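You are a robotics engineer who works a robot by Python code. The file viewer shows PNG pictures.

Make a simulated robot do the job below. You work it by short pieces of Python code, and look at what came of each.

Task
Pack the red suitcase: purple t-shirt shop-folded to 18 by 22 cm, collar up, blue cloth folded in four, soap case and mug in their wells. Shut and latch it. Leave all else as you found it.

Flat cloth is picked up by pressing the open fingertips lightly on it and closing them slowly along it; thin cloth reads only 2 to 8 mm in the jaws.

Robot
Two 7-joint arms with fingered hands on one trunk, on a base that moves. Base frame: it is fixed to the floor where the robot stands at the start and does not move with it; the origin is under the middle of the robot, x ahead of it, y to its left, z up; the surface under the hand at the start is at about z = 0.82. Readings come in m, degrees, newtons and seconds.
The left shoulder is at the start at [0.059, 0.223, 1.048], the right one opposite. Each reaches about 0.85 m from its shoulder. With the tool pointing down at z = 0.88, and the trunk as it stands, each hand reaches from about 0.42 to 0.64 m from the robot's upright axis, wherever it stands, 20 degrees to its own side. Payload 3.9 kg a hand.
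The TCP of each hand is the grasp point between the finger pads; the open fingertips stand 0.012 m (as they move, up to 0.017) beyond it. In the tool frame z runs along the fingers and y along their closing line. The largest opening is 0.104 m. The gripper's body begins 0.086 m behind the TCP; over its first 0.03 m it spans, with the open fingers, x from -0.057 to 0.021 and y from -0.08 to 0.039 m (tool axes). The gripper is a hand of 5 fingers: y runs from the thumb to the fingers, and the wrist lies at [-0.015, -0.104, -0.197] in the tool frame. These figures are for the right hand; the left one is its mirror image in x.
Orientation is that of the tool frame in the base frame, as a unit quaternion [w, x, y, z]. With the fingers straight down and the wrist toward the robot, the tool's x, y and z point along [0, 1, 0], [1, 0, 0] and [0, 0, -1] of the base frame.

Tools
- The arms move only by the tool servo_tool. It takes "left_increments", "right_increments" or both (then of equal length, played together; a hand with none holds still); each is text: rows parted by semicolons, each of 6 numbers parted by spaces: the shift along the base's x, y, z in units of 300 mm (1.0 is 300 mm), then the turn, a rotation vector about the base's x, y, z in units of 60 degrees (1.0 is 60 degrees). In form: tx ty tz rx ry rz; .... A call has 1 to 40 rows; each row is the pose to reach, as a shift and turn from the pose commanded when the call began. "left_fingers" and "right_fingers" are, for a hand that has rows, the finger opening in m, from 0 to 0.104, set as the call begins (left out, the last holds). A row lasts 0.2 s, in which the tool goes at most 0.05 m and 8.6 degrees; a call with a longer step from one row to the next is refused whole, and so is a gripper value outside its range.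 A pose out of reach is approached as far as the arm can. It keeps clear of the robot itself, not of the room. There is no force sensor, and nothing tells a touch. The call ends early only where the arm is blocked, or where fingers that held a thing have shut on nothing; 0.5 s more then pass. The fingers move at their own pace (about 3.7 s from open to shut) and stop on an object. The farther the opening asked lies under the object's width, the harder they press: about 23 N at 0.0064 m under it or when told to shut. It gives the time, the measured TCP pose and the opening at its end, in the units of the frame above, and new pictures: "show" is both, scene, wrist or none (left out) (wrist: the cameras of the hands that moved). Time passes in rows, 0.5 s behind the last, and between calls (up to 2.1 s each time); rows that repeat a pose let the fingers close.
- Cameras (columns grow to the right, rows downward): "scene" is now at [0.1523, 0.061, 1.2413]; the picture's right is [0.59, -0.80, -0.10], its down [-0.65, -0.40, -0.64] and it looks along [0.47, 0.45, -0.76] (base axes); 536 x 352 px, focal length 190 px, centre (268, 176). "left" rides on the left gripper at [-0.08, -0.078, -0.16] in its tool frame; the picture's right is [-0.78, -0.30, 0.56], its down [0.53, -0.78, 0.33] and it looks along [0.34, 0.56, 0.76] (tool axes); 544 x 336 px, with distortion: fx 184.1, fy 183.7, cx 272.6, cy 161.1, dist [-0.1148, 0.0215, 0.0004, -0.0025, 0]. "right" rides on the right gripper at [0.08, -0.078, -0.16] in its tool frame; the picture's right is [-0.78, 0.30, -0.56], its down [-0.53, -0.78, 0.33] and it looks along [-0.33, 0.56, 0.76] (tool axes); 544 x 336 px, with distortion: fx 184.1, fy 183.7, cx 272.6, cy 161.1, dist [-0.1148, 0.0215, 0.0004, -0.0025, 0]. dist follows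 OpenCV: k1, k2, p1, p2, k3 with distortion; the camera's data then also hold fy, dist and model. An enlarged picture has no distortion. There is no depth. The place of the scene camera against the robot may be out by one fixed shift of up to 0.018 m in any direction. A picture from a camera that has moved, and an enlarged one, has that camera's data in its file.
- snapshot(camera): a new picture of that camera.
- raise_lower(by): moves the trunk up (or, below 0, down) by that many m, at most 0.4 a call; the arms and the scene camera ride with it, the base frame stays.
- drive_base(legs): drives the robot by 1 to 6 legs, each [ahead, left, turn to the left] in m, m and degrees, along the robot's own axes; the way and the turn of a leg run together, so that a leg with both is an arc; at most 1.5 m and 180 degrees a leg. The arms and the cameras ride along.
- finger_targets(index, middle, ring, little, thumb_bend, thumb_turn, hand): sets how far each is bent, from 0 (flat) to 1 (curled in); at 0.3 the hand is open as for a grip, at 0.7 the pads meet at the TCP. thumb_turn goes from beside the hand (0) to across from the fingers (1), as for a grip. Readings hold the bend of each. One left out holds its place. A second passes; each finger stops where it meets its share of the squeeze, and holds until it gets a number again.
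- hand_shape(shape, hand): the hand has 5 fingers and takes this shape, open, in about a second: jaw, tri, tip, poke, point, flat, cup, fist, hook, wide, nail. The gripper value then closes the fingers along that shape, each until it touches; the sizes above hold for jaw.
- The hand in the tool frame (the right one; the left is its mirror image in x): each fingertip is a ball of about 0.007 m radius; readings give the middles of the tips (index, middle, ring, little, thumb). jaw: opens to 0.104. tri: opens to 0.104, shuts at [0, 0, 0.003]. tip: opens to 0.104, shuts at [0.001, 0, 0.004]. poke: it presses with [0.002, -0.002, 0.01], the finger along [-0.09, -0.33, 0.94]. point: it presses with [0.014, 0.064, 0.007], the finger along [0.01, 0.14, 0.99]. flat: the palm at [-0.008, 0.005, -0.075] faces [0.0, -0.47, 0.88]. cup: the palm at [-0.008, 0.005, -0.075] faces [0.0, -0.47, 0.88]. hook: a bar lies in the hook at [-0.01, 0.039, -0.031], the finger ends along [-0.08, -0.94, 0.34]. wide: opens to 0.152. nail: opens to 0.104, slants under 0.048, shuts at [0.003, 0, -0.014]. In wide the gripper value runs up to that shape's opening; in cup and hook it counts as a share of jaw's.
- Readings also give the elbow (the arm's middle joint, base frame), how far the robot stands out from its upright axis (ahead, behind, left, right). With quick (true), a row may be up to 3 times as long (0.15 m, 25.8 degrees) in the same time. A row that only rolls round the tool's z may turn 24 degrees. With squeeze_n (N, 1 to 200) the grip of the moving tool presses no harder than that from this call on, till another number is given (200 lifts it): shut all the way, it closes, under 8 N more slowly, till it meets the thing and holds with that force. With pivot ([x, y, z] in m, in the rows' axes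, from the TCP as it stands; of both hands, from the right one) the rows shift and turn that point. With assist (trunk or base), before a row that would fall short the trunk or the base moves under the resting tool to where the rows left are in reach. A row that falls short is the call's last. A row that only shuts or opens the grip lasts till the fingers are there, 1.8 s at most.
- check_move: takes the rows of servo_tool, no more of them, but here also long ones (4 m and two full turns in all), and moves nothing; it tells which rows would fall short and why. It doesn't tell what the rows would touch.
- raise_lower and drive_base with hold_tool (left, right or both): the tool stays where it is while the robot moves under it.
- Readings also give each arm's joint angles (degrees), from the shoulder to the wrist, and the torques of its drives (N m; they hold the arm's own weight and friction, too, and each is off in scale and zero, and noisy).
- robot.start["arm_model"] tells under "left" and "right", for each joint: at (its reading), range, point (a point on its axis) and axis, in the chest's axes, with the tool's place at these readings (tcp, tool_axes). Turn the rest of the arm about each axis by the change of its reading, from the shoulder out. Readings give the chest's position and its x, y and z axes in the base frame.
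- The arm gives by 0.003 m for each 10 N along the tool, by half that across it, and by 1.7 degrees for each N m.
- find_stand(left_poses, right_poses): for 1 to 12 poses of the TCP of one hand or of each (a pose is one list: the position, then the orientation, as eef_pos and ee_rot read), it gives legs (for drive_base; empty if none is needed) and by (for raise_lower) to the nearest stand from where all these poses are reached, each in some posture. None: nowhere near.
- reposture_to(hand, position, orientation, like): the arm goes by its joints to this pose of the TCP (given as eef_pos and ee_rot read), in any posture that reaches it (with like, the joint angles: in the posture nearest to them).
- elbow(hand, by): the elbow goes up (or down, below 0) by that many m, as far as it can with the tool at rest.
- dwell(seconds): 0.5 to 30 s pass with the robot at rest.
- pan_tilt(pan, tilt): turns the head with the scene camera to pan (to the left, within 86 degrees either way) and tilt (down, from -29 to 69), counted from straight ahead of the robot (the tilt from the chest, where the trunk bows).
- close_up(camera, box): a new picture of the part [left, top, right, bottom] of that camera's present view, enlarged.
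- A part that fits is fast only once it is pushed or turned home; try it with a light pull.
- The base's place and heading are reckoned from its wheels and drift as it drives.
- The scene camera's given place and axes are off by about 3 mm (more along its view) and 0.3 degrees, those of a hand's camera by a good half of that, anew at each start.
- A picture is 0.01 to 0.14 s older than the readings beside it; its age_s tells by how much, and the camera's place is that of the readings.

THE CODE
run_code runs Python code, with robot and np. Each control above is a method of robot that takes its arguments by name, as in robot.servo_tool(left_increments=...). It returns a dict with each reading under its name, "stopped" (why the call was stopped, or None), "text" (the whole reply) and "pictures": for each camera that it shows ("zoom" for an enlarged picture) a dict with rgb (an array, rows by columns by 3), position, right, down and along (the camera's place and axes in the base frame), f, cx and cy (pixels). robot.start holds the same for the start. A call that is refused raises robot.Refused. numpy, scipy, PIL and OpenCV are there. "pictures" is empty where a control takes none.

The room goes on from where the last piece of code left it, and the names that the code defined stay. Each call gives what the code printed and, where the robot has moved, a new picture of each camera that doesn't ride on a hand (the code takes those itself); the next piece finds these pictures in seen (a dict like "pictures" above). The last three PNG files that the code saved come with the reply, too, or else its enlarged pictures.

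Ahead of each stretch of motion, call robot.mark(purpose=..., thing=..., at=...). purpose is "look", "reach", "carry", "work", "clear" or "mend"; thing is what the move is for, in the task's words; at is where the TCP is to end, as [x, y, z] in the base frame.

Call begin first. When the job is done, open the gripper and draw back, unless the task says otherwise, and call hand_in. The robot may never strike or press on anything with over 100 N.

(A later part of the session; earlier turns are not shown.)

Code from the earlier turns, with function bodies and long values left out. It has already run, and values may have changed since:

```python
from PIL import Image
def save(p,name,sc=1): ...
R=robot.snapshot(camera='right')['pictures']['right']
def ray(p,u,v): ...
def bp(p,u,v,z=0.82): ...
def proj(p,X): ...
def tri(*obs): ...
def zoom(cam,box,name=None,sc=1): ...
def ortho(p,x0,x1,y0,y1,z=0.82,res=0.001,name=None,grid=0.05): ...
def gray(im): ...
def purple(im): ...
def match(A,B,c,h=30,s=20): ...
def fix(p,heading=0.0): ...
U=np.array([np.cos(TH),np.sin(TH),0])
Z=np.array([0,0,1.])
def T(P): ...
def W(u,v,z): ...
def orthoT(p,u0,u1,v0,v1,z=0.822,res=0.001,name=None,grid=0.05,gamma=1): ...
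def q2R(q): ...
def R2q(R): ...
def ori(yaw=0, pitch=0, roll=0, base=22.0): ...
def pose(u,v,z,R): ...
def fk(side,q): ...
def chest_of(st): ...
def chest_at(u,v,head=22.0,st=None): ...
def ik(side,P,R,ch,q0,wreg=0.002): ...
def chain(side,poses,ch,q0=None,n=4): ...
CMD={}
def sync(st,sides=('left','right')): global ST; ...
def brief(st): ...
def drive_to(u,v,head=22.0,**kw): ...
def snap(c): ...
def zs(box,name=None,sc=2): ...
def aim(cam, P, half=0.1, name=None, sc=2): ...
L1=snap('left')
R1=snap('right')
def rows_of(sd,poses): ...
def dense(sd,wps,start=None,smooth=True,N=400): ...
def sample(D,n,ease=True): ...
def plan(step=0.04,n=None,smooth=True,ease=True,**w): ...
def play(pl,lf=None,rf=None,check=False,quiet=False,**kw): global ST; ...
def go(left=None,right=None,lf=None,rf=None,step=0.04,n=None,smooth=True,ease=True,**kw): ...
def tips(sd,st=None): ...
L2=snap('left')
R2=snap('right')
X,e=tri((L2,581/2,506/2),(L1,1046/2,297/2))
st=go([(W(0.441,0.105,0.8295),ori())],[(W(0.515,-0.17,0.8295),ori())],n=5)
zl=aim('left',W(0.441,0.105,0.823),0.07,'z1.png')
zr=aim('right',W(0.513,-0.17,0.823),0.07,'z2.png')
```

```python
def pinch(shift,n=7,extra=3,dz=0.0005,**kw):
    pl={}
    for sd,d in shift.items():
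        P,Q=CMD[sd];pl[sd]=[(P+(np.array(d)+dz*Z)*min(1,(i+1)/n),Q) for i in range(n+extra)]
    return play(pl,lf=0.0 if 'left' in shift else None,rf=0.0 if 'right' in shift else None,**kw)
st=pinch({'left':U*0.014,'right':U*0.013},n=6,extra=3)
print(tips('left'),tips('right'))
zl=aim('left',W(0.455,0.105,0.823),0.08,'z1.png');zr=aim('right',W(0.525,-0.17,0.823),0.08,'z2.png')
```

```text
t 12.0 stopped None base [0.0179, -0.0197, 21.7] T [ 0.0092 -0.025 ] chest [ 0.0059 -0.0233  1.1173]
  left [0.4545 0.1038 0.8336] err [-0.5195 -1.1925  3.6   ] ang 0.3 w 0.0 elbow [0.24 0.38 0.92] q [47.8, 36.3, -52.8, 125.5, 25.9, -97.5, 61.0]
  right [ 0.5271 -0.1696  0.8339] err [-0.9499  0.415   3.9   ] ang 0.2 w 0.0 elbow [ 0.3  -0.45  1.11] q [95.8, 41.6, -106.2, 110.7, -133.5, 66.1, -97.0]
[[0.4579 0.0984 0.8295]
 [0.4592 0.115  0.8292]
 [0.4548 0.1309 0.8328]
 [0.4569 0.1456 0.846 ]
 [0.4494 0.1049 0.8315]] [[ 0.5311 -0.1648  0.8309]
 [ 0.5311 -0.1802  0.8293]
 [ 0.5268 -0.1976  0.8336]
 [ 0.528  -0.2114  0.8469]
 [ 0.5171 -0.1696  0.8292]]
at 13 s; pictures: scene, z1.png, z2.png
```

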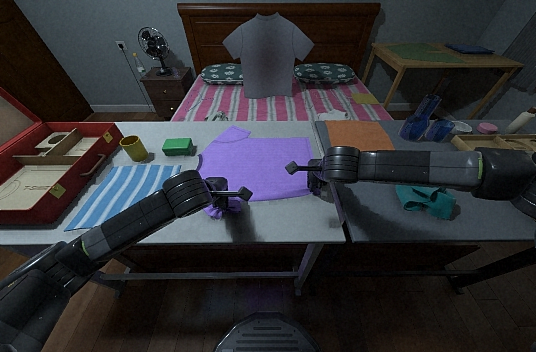

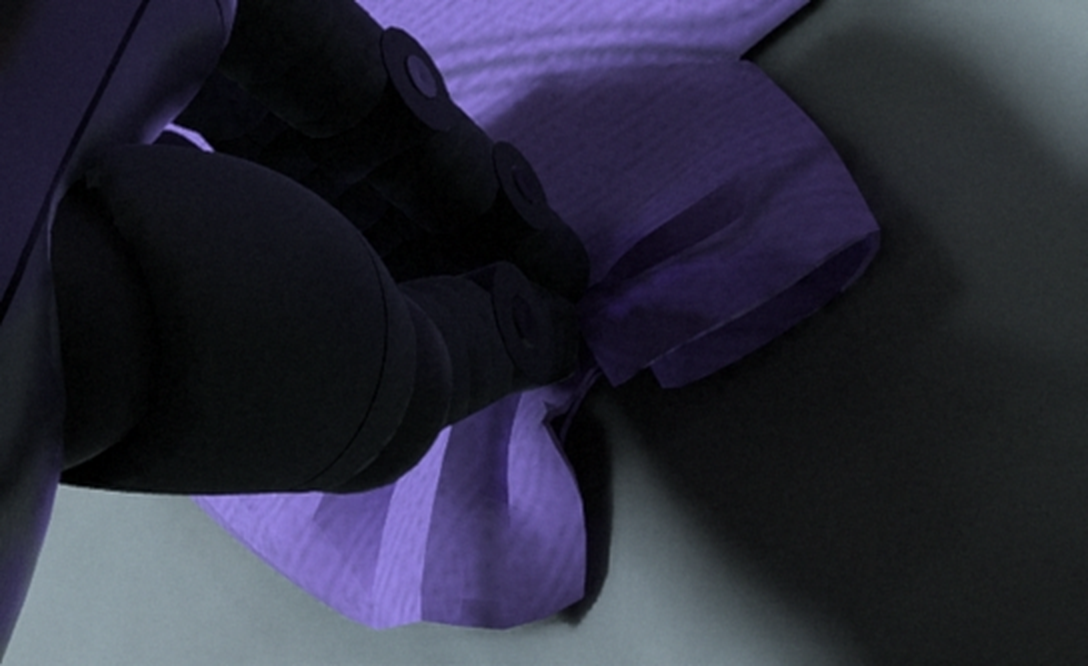

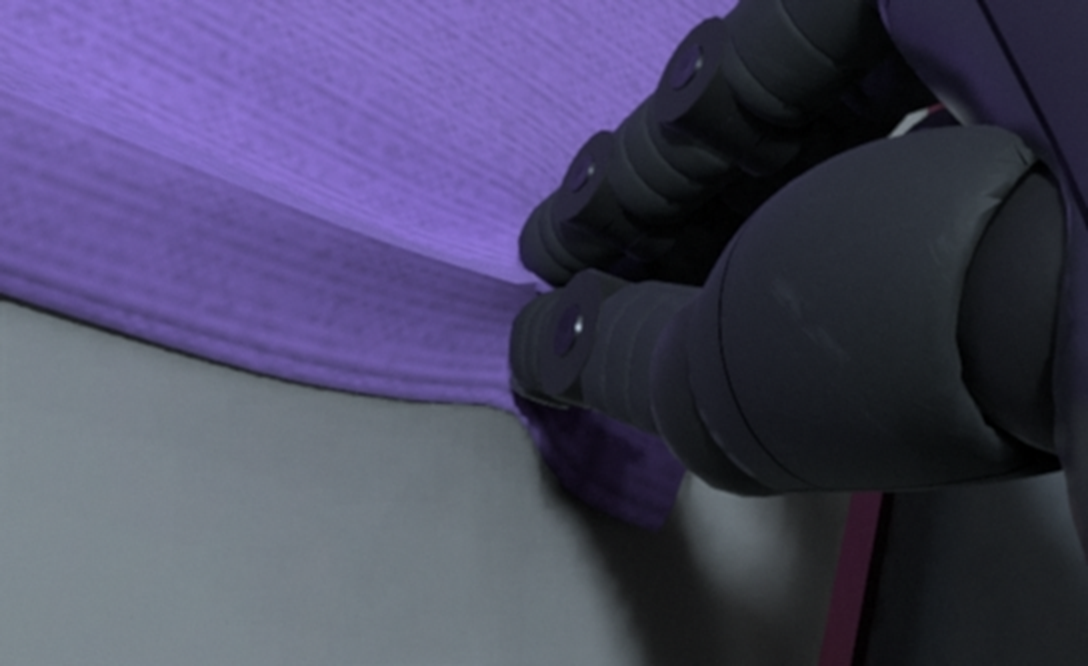

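```python
robot.mark(purpose='work',thing='purple t-shirt, fold the near side in',at=list(map(float,W(0.665,0.105,0.85))))
st=go([(W(0.468,0.105,0.862),ori(pitch=-2)),(W(0.50,0.105,0.895),ori(pitch=-5))],[(W(0.532,-0.17,0.845),ori(pitch=-2)),(W(0.545,-0.17,0.856),ori(pitch=-5))],n=7)
zl=aim('left',W(0.50,0.105,0.86),0.12,'z1.png');zr=aim('right',W(0.54,-0.16,0.84),0.1,'z2.png');zz=zs([170,120,350,240],'z3.png')
```

```text
t 14.3 stopped None base [0.0179, -0.0197, 21.7] T [ 0.0092 -0.025 ] chest [ 0.0077 -0.0235  1.1172]
  left [0.4997 0.1036 0.8965] err [-0.3219 -1.442   1.5   ] ang 0.2 w 0.0 elbow [0.29 0.36 0.96] q [59.7, 31.1, -47.9, 114.9, 38.3, -104.1, 55.2]
  right [ 0.5445 -0.1705  0.8579] err [-0.5161 -0.481   1.9   ] ang 0.3 w 0.0 elbow [ 0.31 -0.44  1.13] q [99.1, 39.8, -104.0, 104.3, -121.3, 66.3, -106.0]
at 16 s; pictures: scene, z1.png, z2.png, z3.png
```

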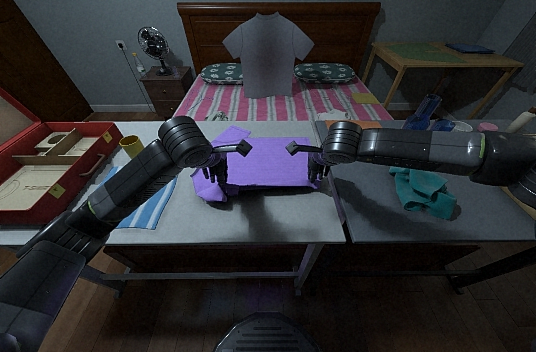

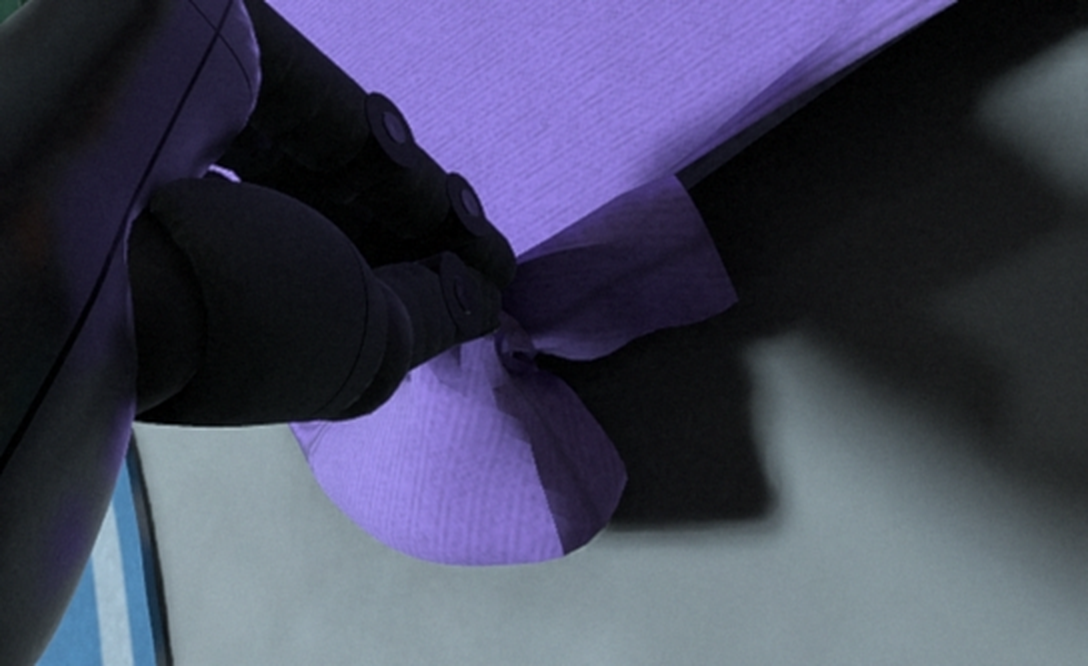

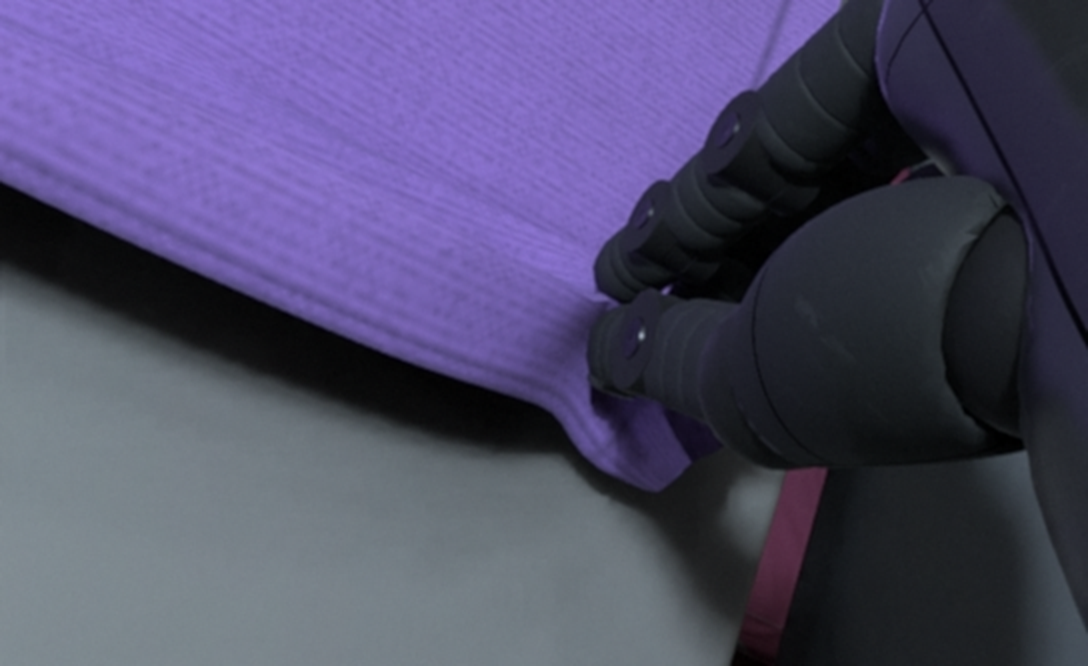

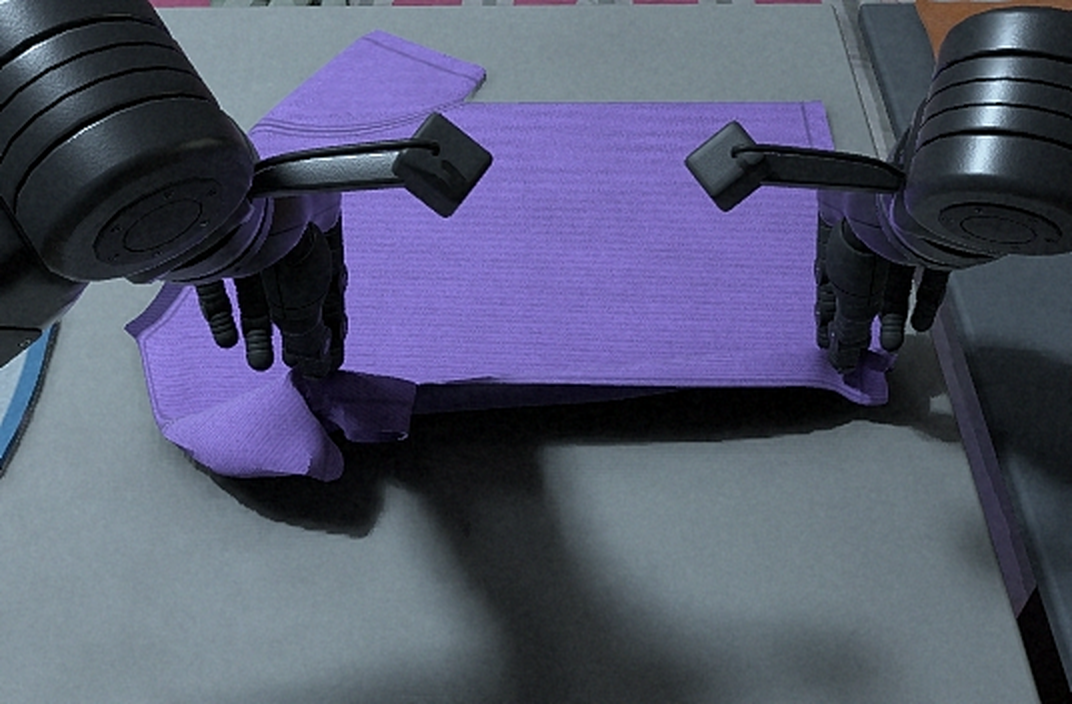

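```python
lw=[(W(0.55,0.105,0.922),ori(pitch=-12)),(W(0.61,0.105,0.915),ori(pitch=-20))]
rw=[(W(0.568,-0.171,0.872),ori(pitch=-15)),(W(0.597,-0.171,0.872),ori(pitch=-28))]
t=go(lw,rw,n=9,check=True)
if 'every row' in t:
    st=go(lw,rw,n=9)
    zl=aim('left',W(0.58,0.105,0.86),0.14,'z1.png');zr=aim('right',W(0.58,-0.15,0.84),0.1,'z2.png');zz=zs([170,120,350,240],'z3.png')
```

```text
every row is in reach
t 20.2 stopped None base [0.0179, -0.0197, 21.7] T [ 0.0092 -0.025 ] chest [ 0.0088 -0.0234  1.1172]
  left [0.609  0.1039 0.9163] err [-1.0196 -1.0595  1.3   ] ang 0.4 w 0.0 elbow [0.35 0.28 1.02] q [75.3, 17.5, -47.4, 71.7, 46.4, -101.5, 35.9]
  right [ 0.5963 -0.1711  0.8729] err [-0.6531 -0.0508  0.9   ] ang 0.3 w 0.0 elbow [ 0.35 -0.36  1.13] q [98.1, 24.3, -98.6, 65.2, -90.6, 77.5, -138.6]
at 22 s; pictures: scene, z1.png, z2.png, z3.png
```

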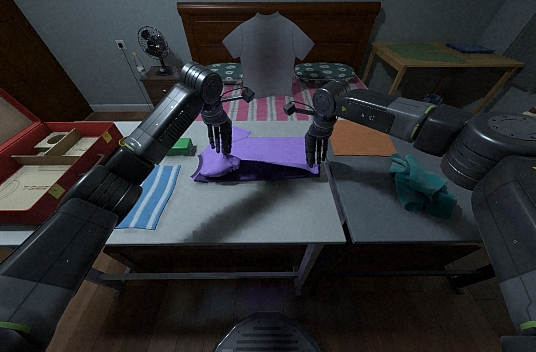

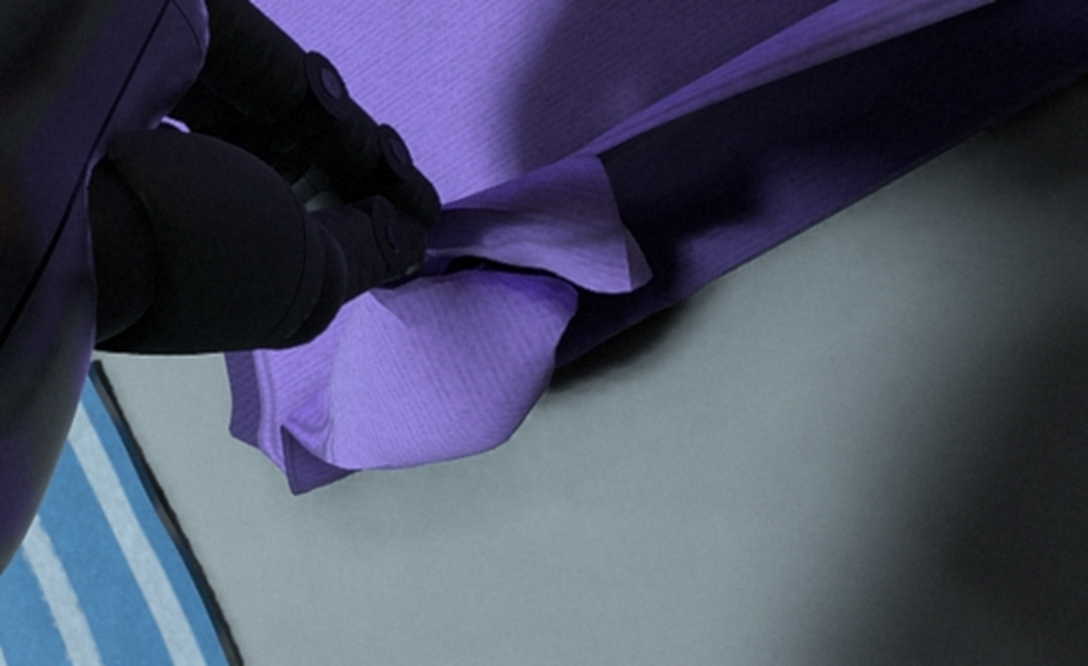

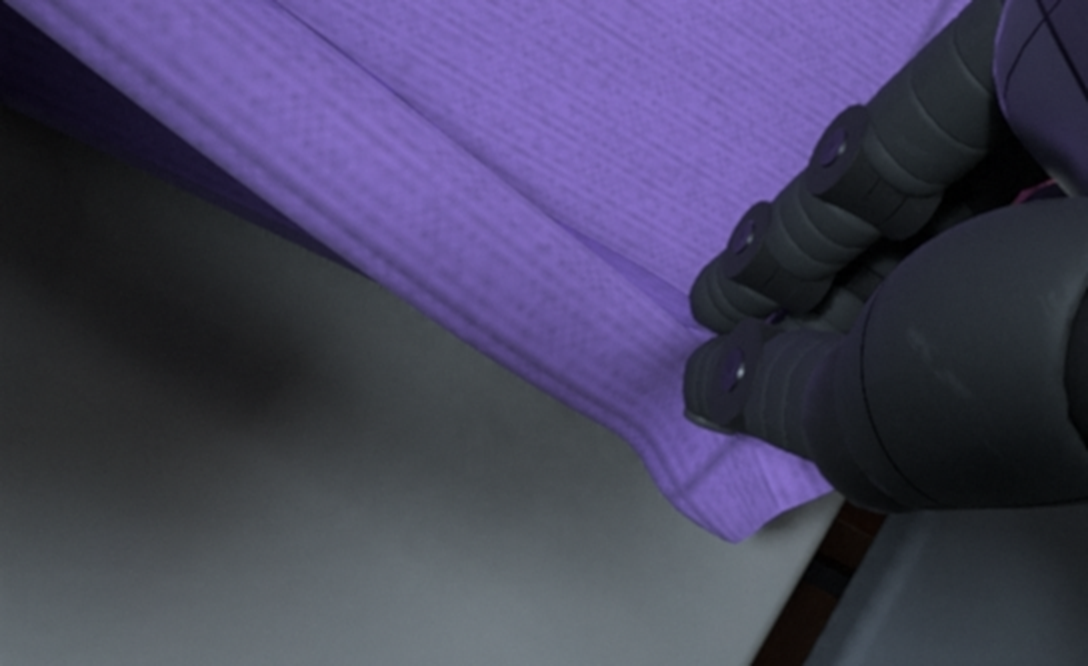

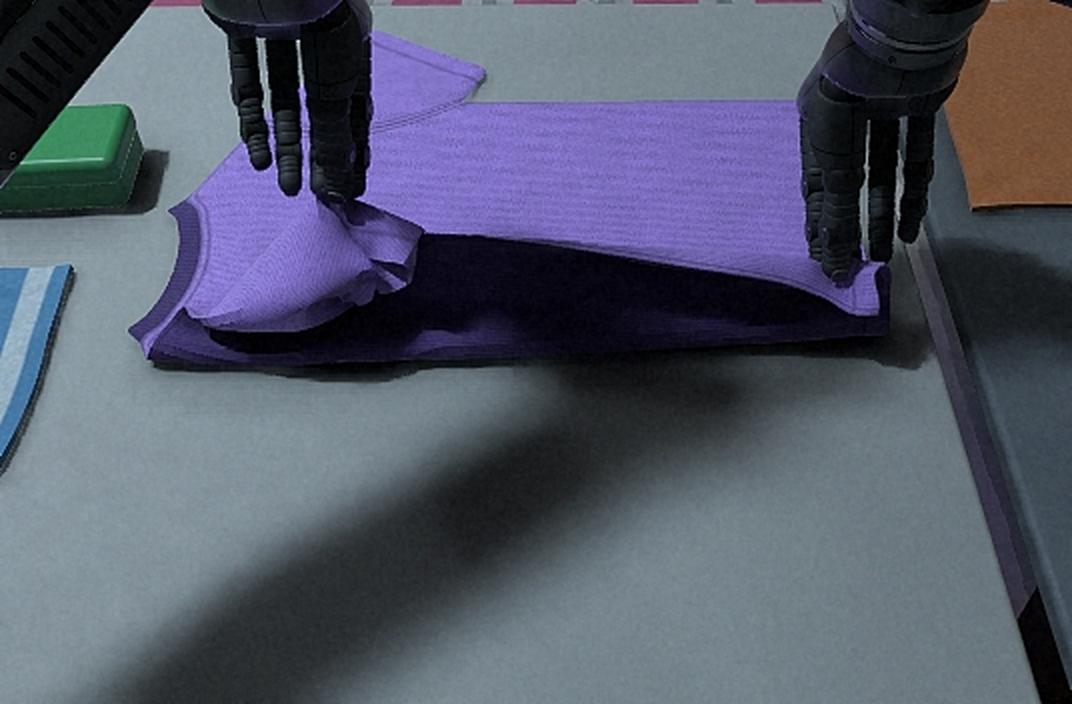

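```python
lw=[(W(0.648,0.105,0.885),ori(pitch=-20)),(W(0.668,0.105,0.848),ori(pitch=-20))]
rw=[(W(0.607,-0.171,0.858),ori(pitch=-30)),(W(0.609,-0.171,0.842),ori(pitch=-32))]
t=go(lw,rw,n=7,check=True)
if 'every row' in t:
    st=go(lw,rw,n=7)
    zl=aim('left',W(0.63,0.105,0.83),0.14,'z1.png');zr=aim('right',W(0.59,-0.15,0.83),0.1,'z2.png');zz=zs([170,110,350,230])
    orthoT(zz,0.45,0.95,-0.27,0.3,z=0.826,res=0.0006,name='z3.png')
```

```text
every row is in reach
t 25.8 stopped None base [0.0179, -0.0197, 21.7] T [ 0.0092 -0.025 ] chest [ 0.0088 -0.0235  1.1172]
  left [0.6676 0.1038 0.849 ] err [-0.4144 -1.2255  1.    ] ang 0.1 w 0.0 elbow [0.36 0.24 1.02] q [76.6, 9.6, -49.3, 46.8, 42.9, -86.3, 25.8]
  right [ 0.6084 -0.1714  0.8431] err [-0.6025 -0.3896  1.1   ] ang 0.3 w 0.0 elbow [ 0.36 -0.34  1.11] q [94.3, 19.2, -98.4, 53.5, -88.6, 78.1, -145.5]
at 26 s; pictures: scene, z1.png, z2.png, z3.png
```

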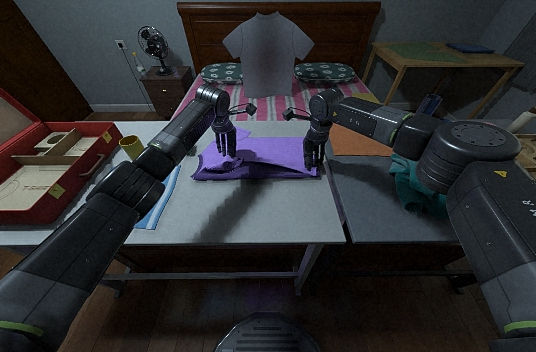

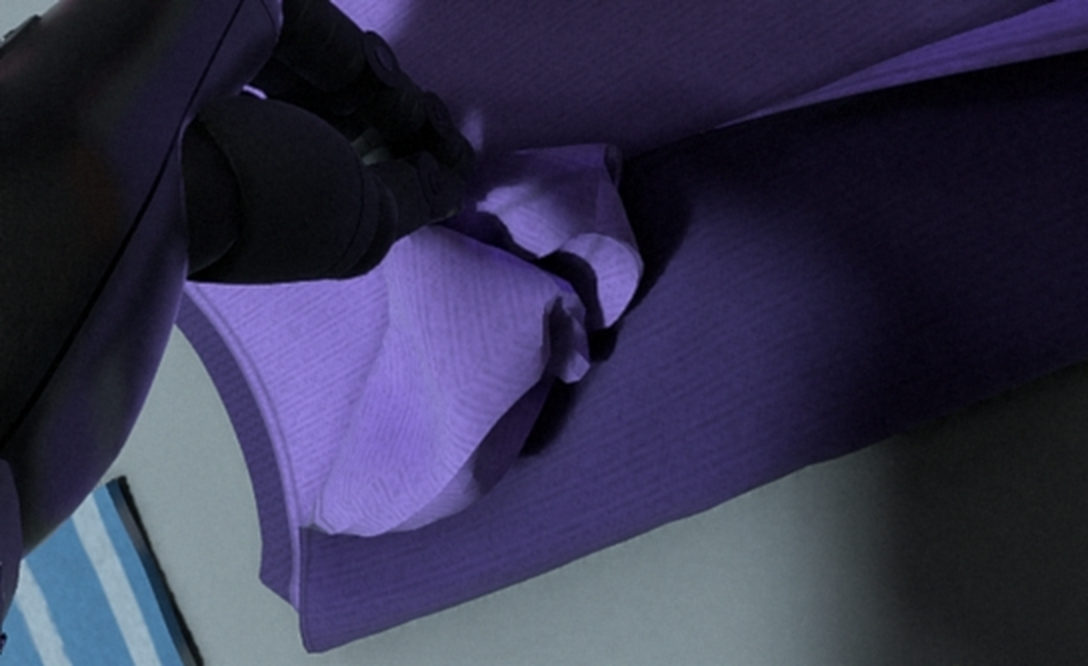

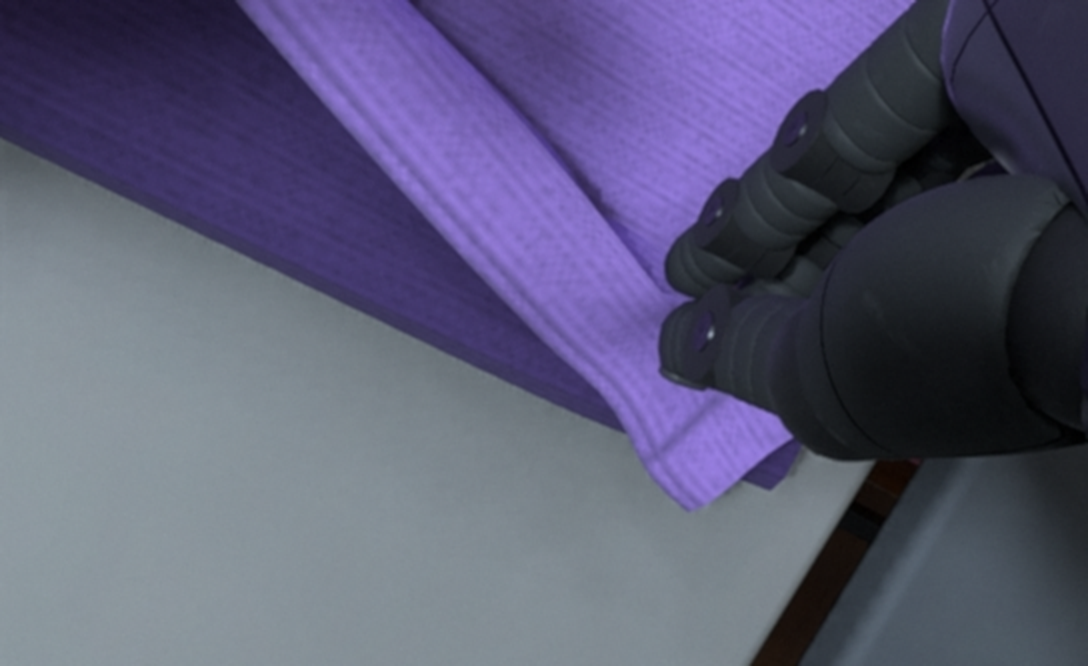

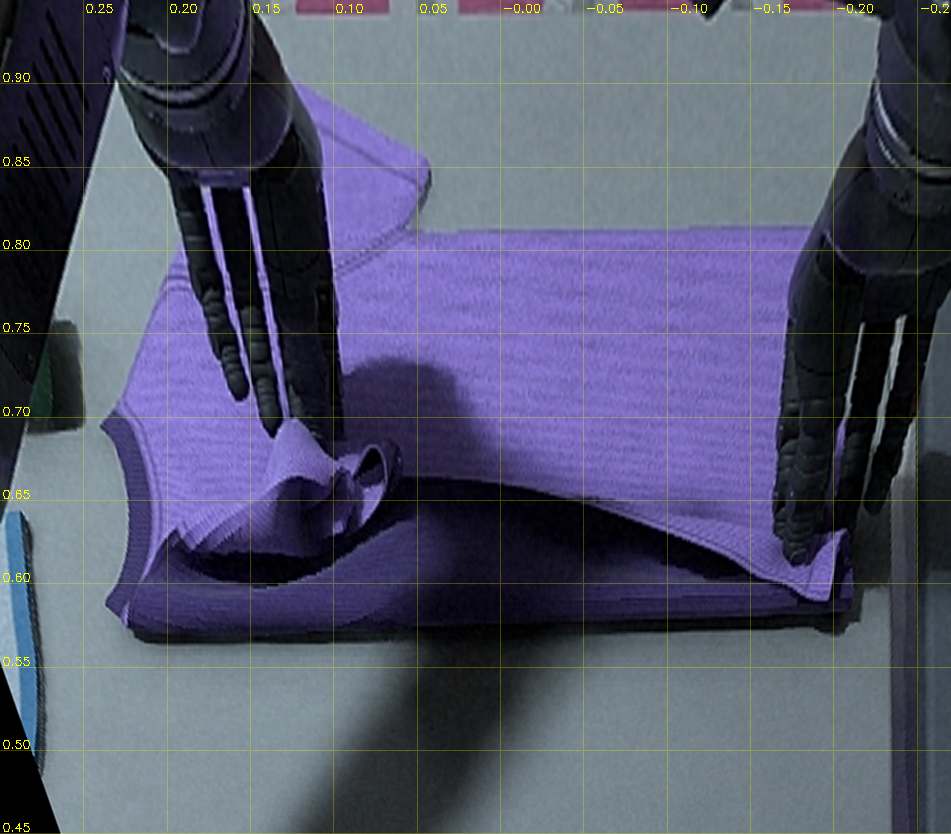

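```python
zl=aim('left',W(0.61,0.105,0.83),0.2);zr=aim('right',W(0.59,-0.10,0.83),0.2)
a=orthoT(zl,0.5,0.75,-0.27,0.3,z=0.824,res=0.0005,grid=0.025,gamma=0.6);b=orthoT(zr,0.5,0.75,-0.27,0.3,z=0.824,res=0.0005,grid=0.025,gamma=0.6)
Image.fromarray(np.vstack([a,b])).save('o.png')
z_=aim('scene',W(0.6,-0.17,0.83),0.07,'z1.png')
print(tips('right'),tips('left'))
```

```text
[[ 0.6089 -0.1661  0.8369]
 [ 0.6098 -0.1818  0.8386]
 [ 0.6081 -0.1994  0.8429]
 [ 0.6161 -0.2132  0.8536]
 [ 0.599  -0.1709  0.8441]] [[0.6695 0.0981 0.843 ]
 [0.6712 0.1163 0.8419]
 [0.6675 0.1309 0.8481]
 [0.674  0.1456 0.8599]
 [0.6655 0.105  0.8457]]
at 26 s; pictures: o.png, z1.png
```

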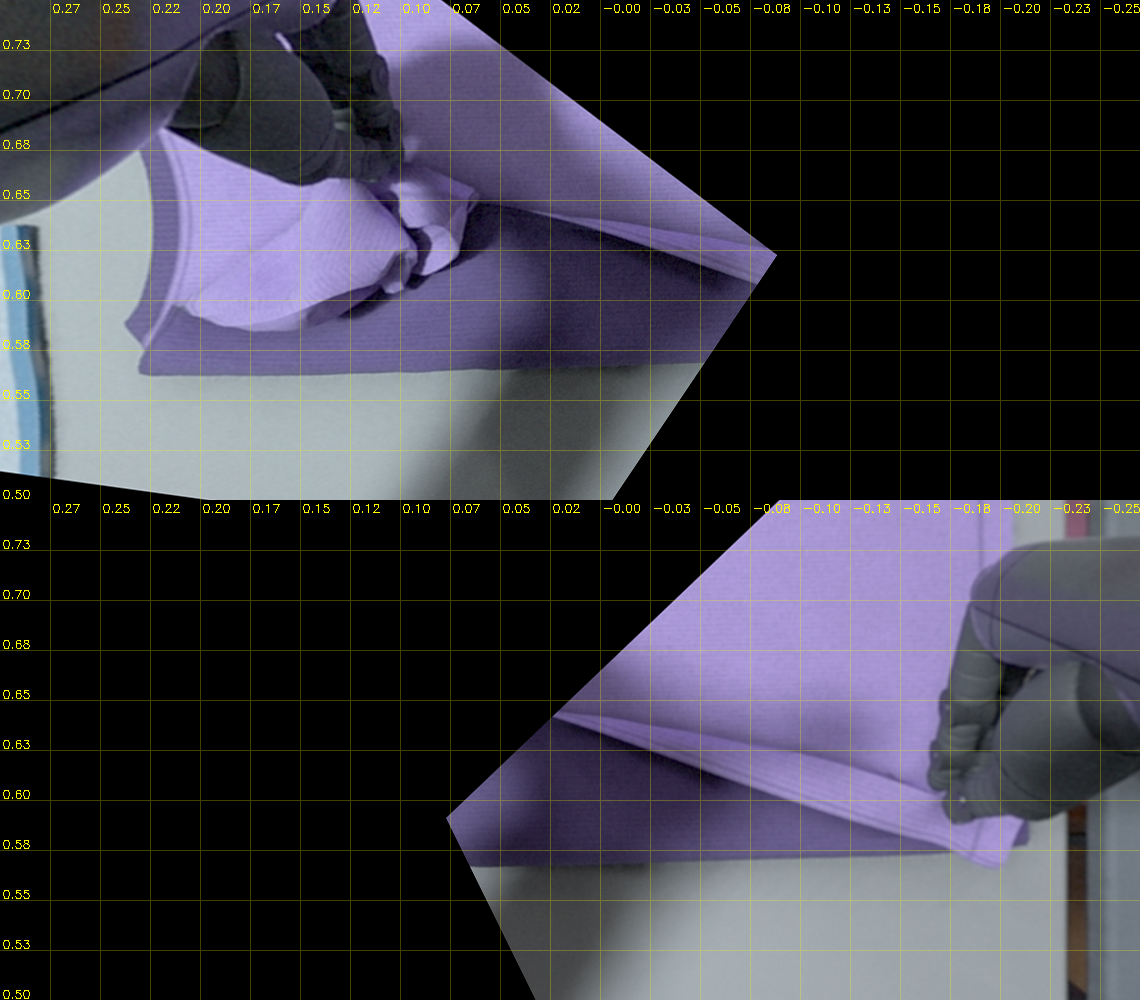

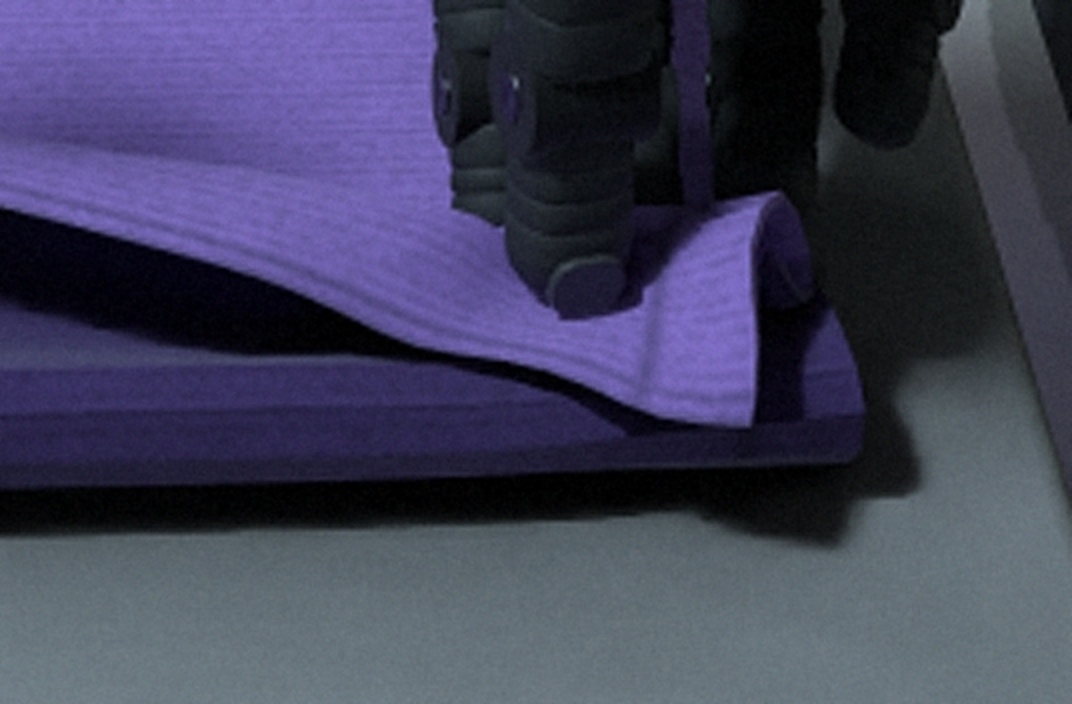

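```python
robot.mark(purpose='clear',thing='purple t-shirt, near side',at=list(map(float,W(0.73,0.105,0.90))))
lw=[(W(0.690,0.105,0.850),ori(pitch=-12)),(W(0.722,0.105,0.856),ori(pitch=-4)),(W(0.735,0.105,0.90),ori(pitch=4))]
rw=[(W(0.628,-0.171,0.850),ori(pitch=-24)),(W(0.668,-0.171,0.860),ori(pitch=-12)),(W(0.70,-0.171,0.90),ori(pitch=0))]
a=plan(n=5,left=lw[:1],right=rw[:1],ease=False)
pl={sd:a[sd]+sample(dense(sd,w[1:],start=w[0]),8) for sd,w in (('left',lw),('right',rw))}
t=play(pl,check=True)
if 'every row' in t:
    st=play(pl,lf=0.032,rf=0.03)
    zl=aim('left',W(0.65,0.105,0.83),0.14,'z1.png');zz=zs([170,110,350,230],'z2.png')
    orthoT(zz,0.45,0.95,-0.27,0.3,z=0.824,res=0.0006,name='z3.png')
```

```text
every row is in reach
t 29.6 stopped None base [0.0179, -0.0197, 21.7] T [ 0.0092 -0.025 ] chest [ 0.0089 -0.0234  1.1173]
  left [0.7347 0.1038 0.9014] err [-0.3035 -1.161   1.4   ] ang 0.2 w 0.031 elbow [0.36 0.26 1.02] q [76.5, 13.7, -51.7, 56.9, 33.1, -70.6, 33.0]
  right [ 0.6994 -0.1712  0.9014] err [-0.5919 -0.1666  1.4   ] ang 0.2 w 0.0314 elbow [ 0.35 -0.36  1.14] q [100.5, 24.2, -102.6, 65.6, -109.2, 56.0, -129.6]
at 30 s; pictures: scene, z1.png, z2.png, z3.png
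```

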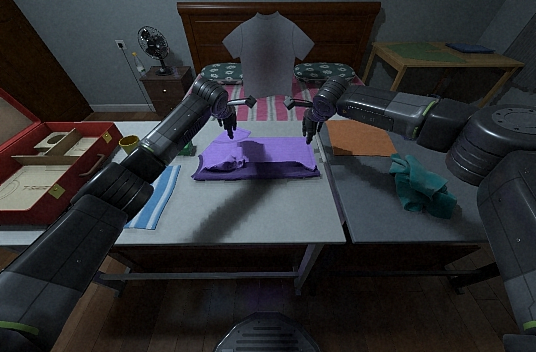

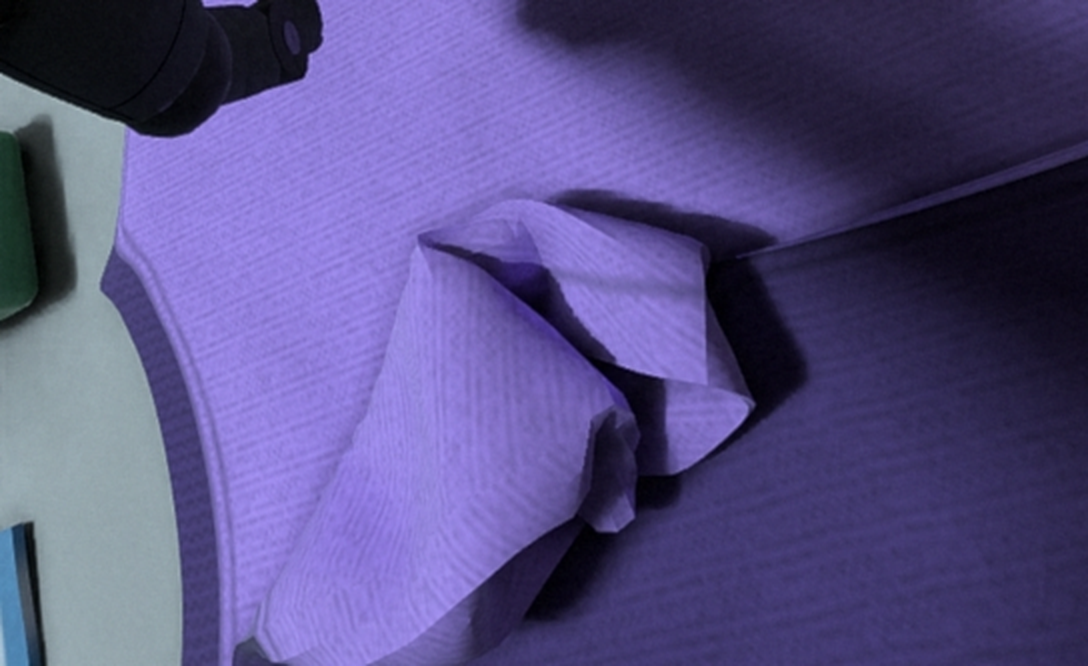

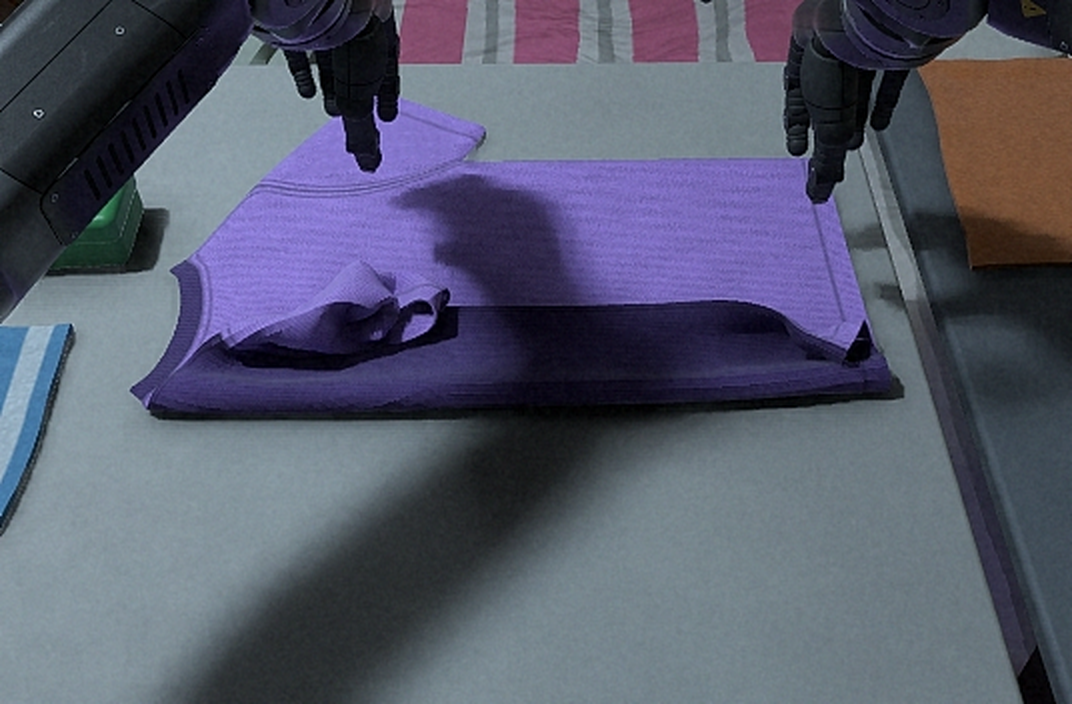

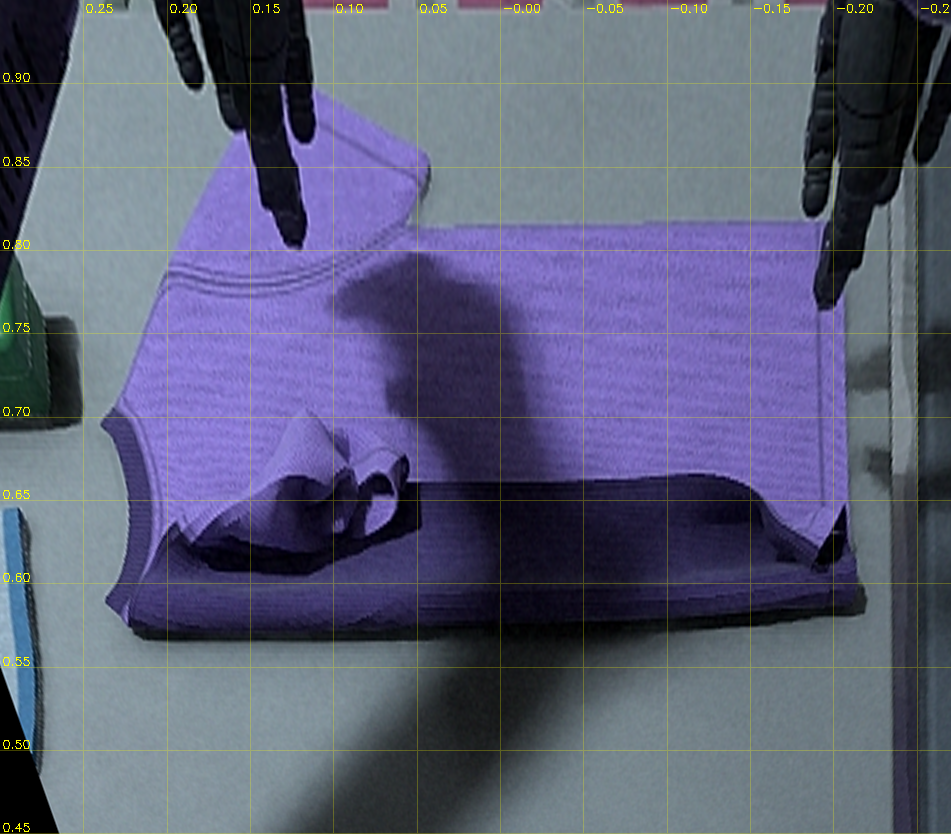

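```python
def bright(p,name,g=0.6,sc=2):
    q=dict(p);q['rgb']=(np.clip(np.asarray(p['rgb'])/255.,0,1)**g*255).astype('uint8');save(q,name,sc)
sA=aim('scene',W(0.64,0.12,0.835),0.11);bright(sA,'z1.png')
lA=aim('left',W(0.64,0.12,0.835),0.11)
rB=aim('right',W(0.615,-0.17,0.83),0.07);bright(rB,'z2.png')
sB=aim('scene',W(0.615,-0.17,0.83),0.07);bright(sB,'z3.png')
```

```text
at 30 s; pictures: z1.png, z2.png, z3.png
```

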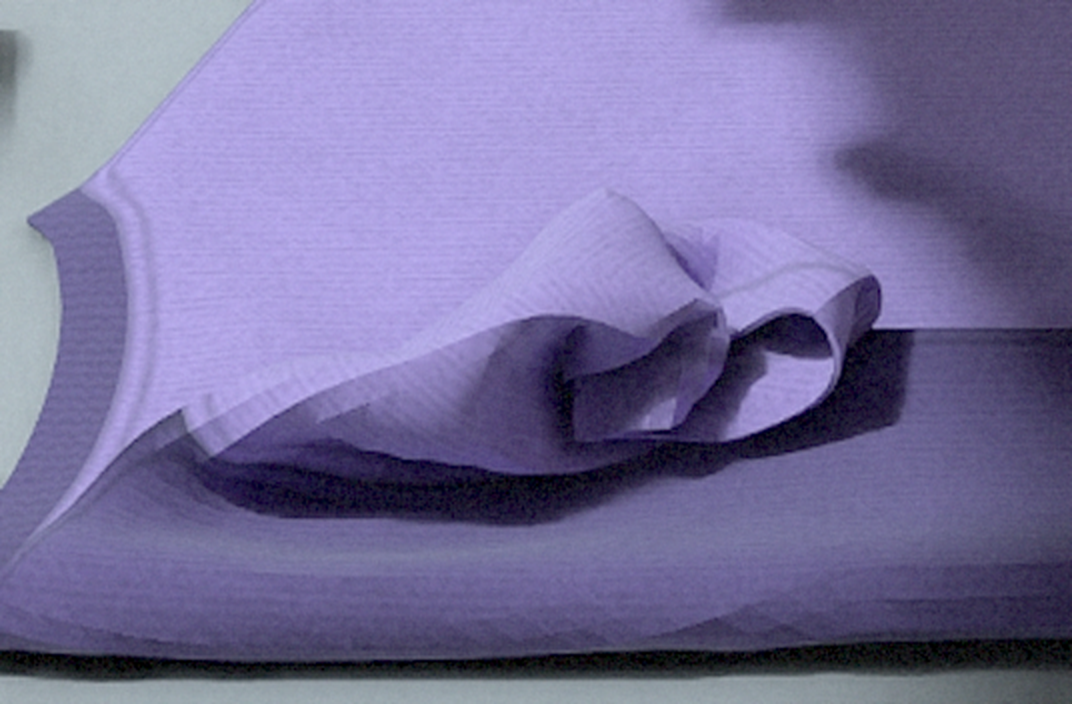

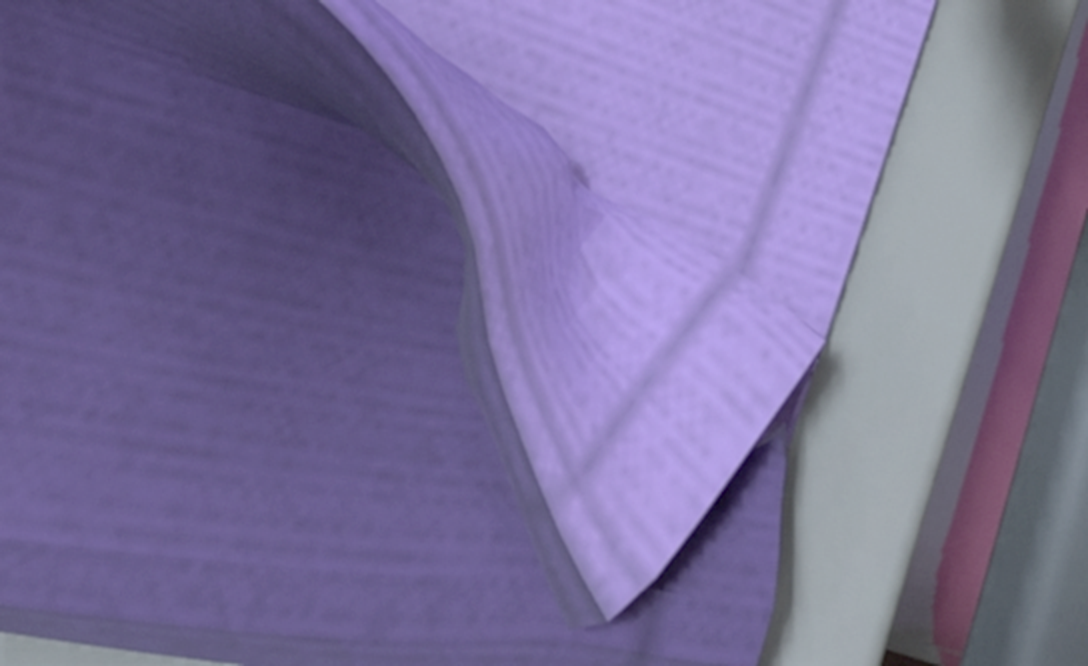

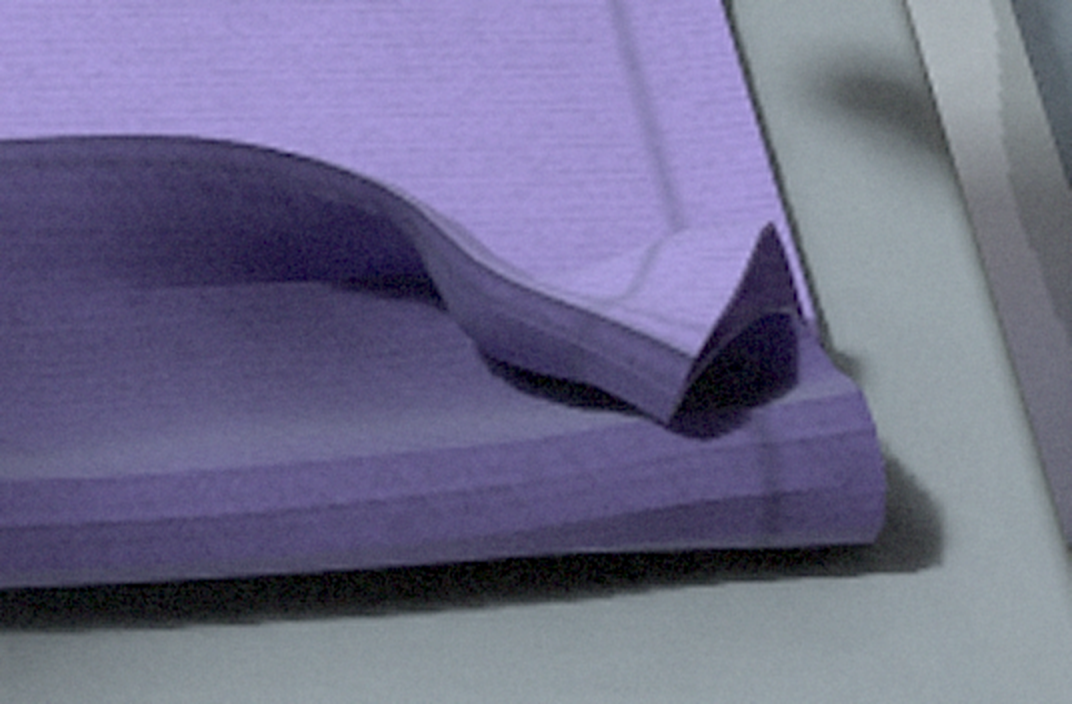

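```python
def t3(*o):
    X,e=tri(*[(p,x/2,y/2) for p,x,y in o]);print(T(X),np.round(e,4));return X
t3((rB,608,622),(sB,668,425));t3((rB,825,342),(sB,772,224));t3((rB,745,265),(sB,680,230));t3((rB,570,490),(sB,605,305))
t3((zl,420,238),(sA,607,188));t3((zl,612,410),(sA,700,300));t3((zl,620,530),(sA,575,440));t3((zl,620,530),(sA,675,428));t3((zl,755,403),(sA,835,380));t3((zl,705,245),(sA,878,278));t3((zl,255,640),(sA,212,458))
bright(lA,'z1.png')
rA=aim('right',W(0.64,0.10,0.835),0.11);bright(rA,'z2.png')
```

```text
[ 0.589  -0.1822  0.8447] [0.0024 0.0024]
[ 0.6219 -0.1982  0.8478] [0.0003 0.0003]
[ 0.6266 -0.1871  0.8418] [0.0009 0.0009]
[ 0.6005 -0.1713  0.8538] [0.0006 0.0006]
[0.6669 0.1069 0.857 ] [0.0006 0.0006]
[0.6292 0.0817 0.8605] [0.001 0.001]
[0.6097 0.1016 0.84  ] [0.0059 0.0059]
[0.6106 0.0903 0.8455] [0.003 0.003]
[0.6233 0.0582 0.845 ] [0.0006 0.0006]
[0.6485 0.0514 0.8489] [0.0006 0.0006]
[0.6057 0.1802 0.8453] [0.005 0.005]
Traceback (most recent call last):
  File "code25", line 7, in <module>
    rA=aim('right',W(0.64,0.10,0.835),0.11);bright(rA,'z2.png')
  File "code12", line 12, in aim
    return zs(b,name,sc) if cam=='scene' else zoom(cam,b,name,sc)
                                              ~~~~^^^^^^^^^^^^^^^
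  File "code2", line 30, in zoom
    z=robot.close_up(camera=cam,box=list(box))['pictures']['zoom']
      ~~~~~~~~~~~~~~^^^^^^^^^^^^^^^^^^^^^^^^^^
Refused: -80 is not a number from 0 to 544
at 30 s; pictures: z1.png
```

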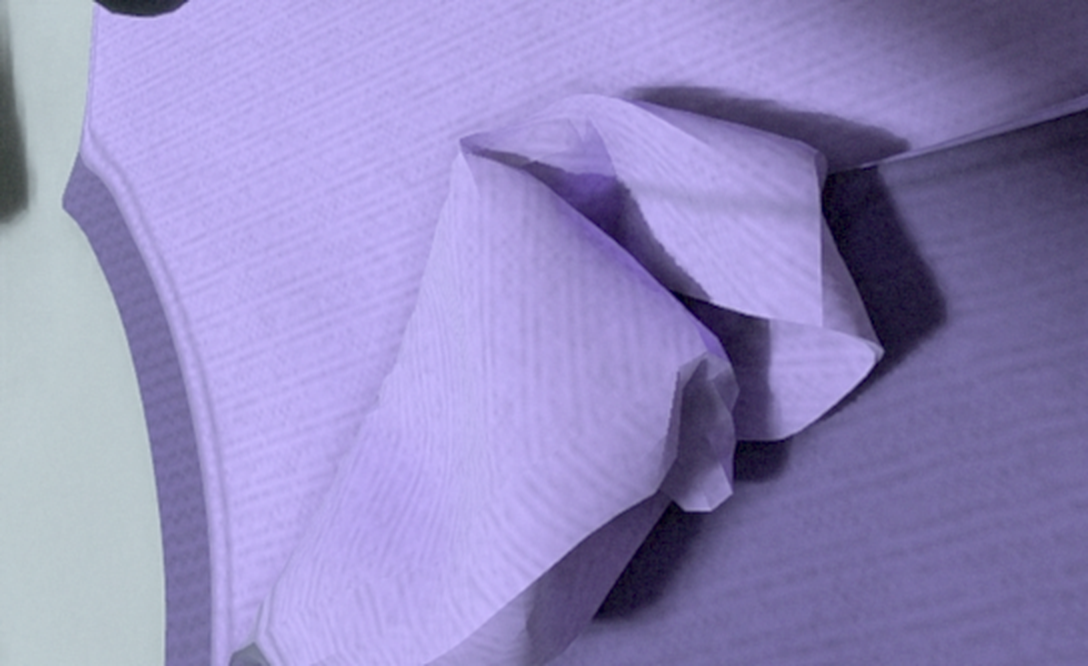

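```python
zb=zs([90,240,370,352]);bright(zb,'z1.png',0.45)
print(zb['rgb'].shape)
bright(L2,'z2.png',0.45);bright(L1,'z3.png',0.45)
```

```text
(352, 536, 3)
at 30 s; pictures: z1.png, z2.png, z3.png
```

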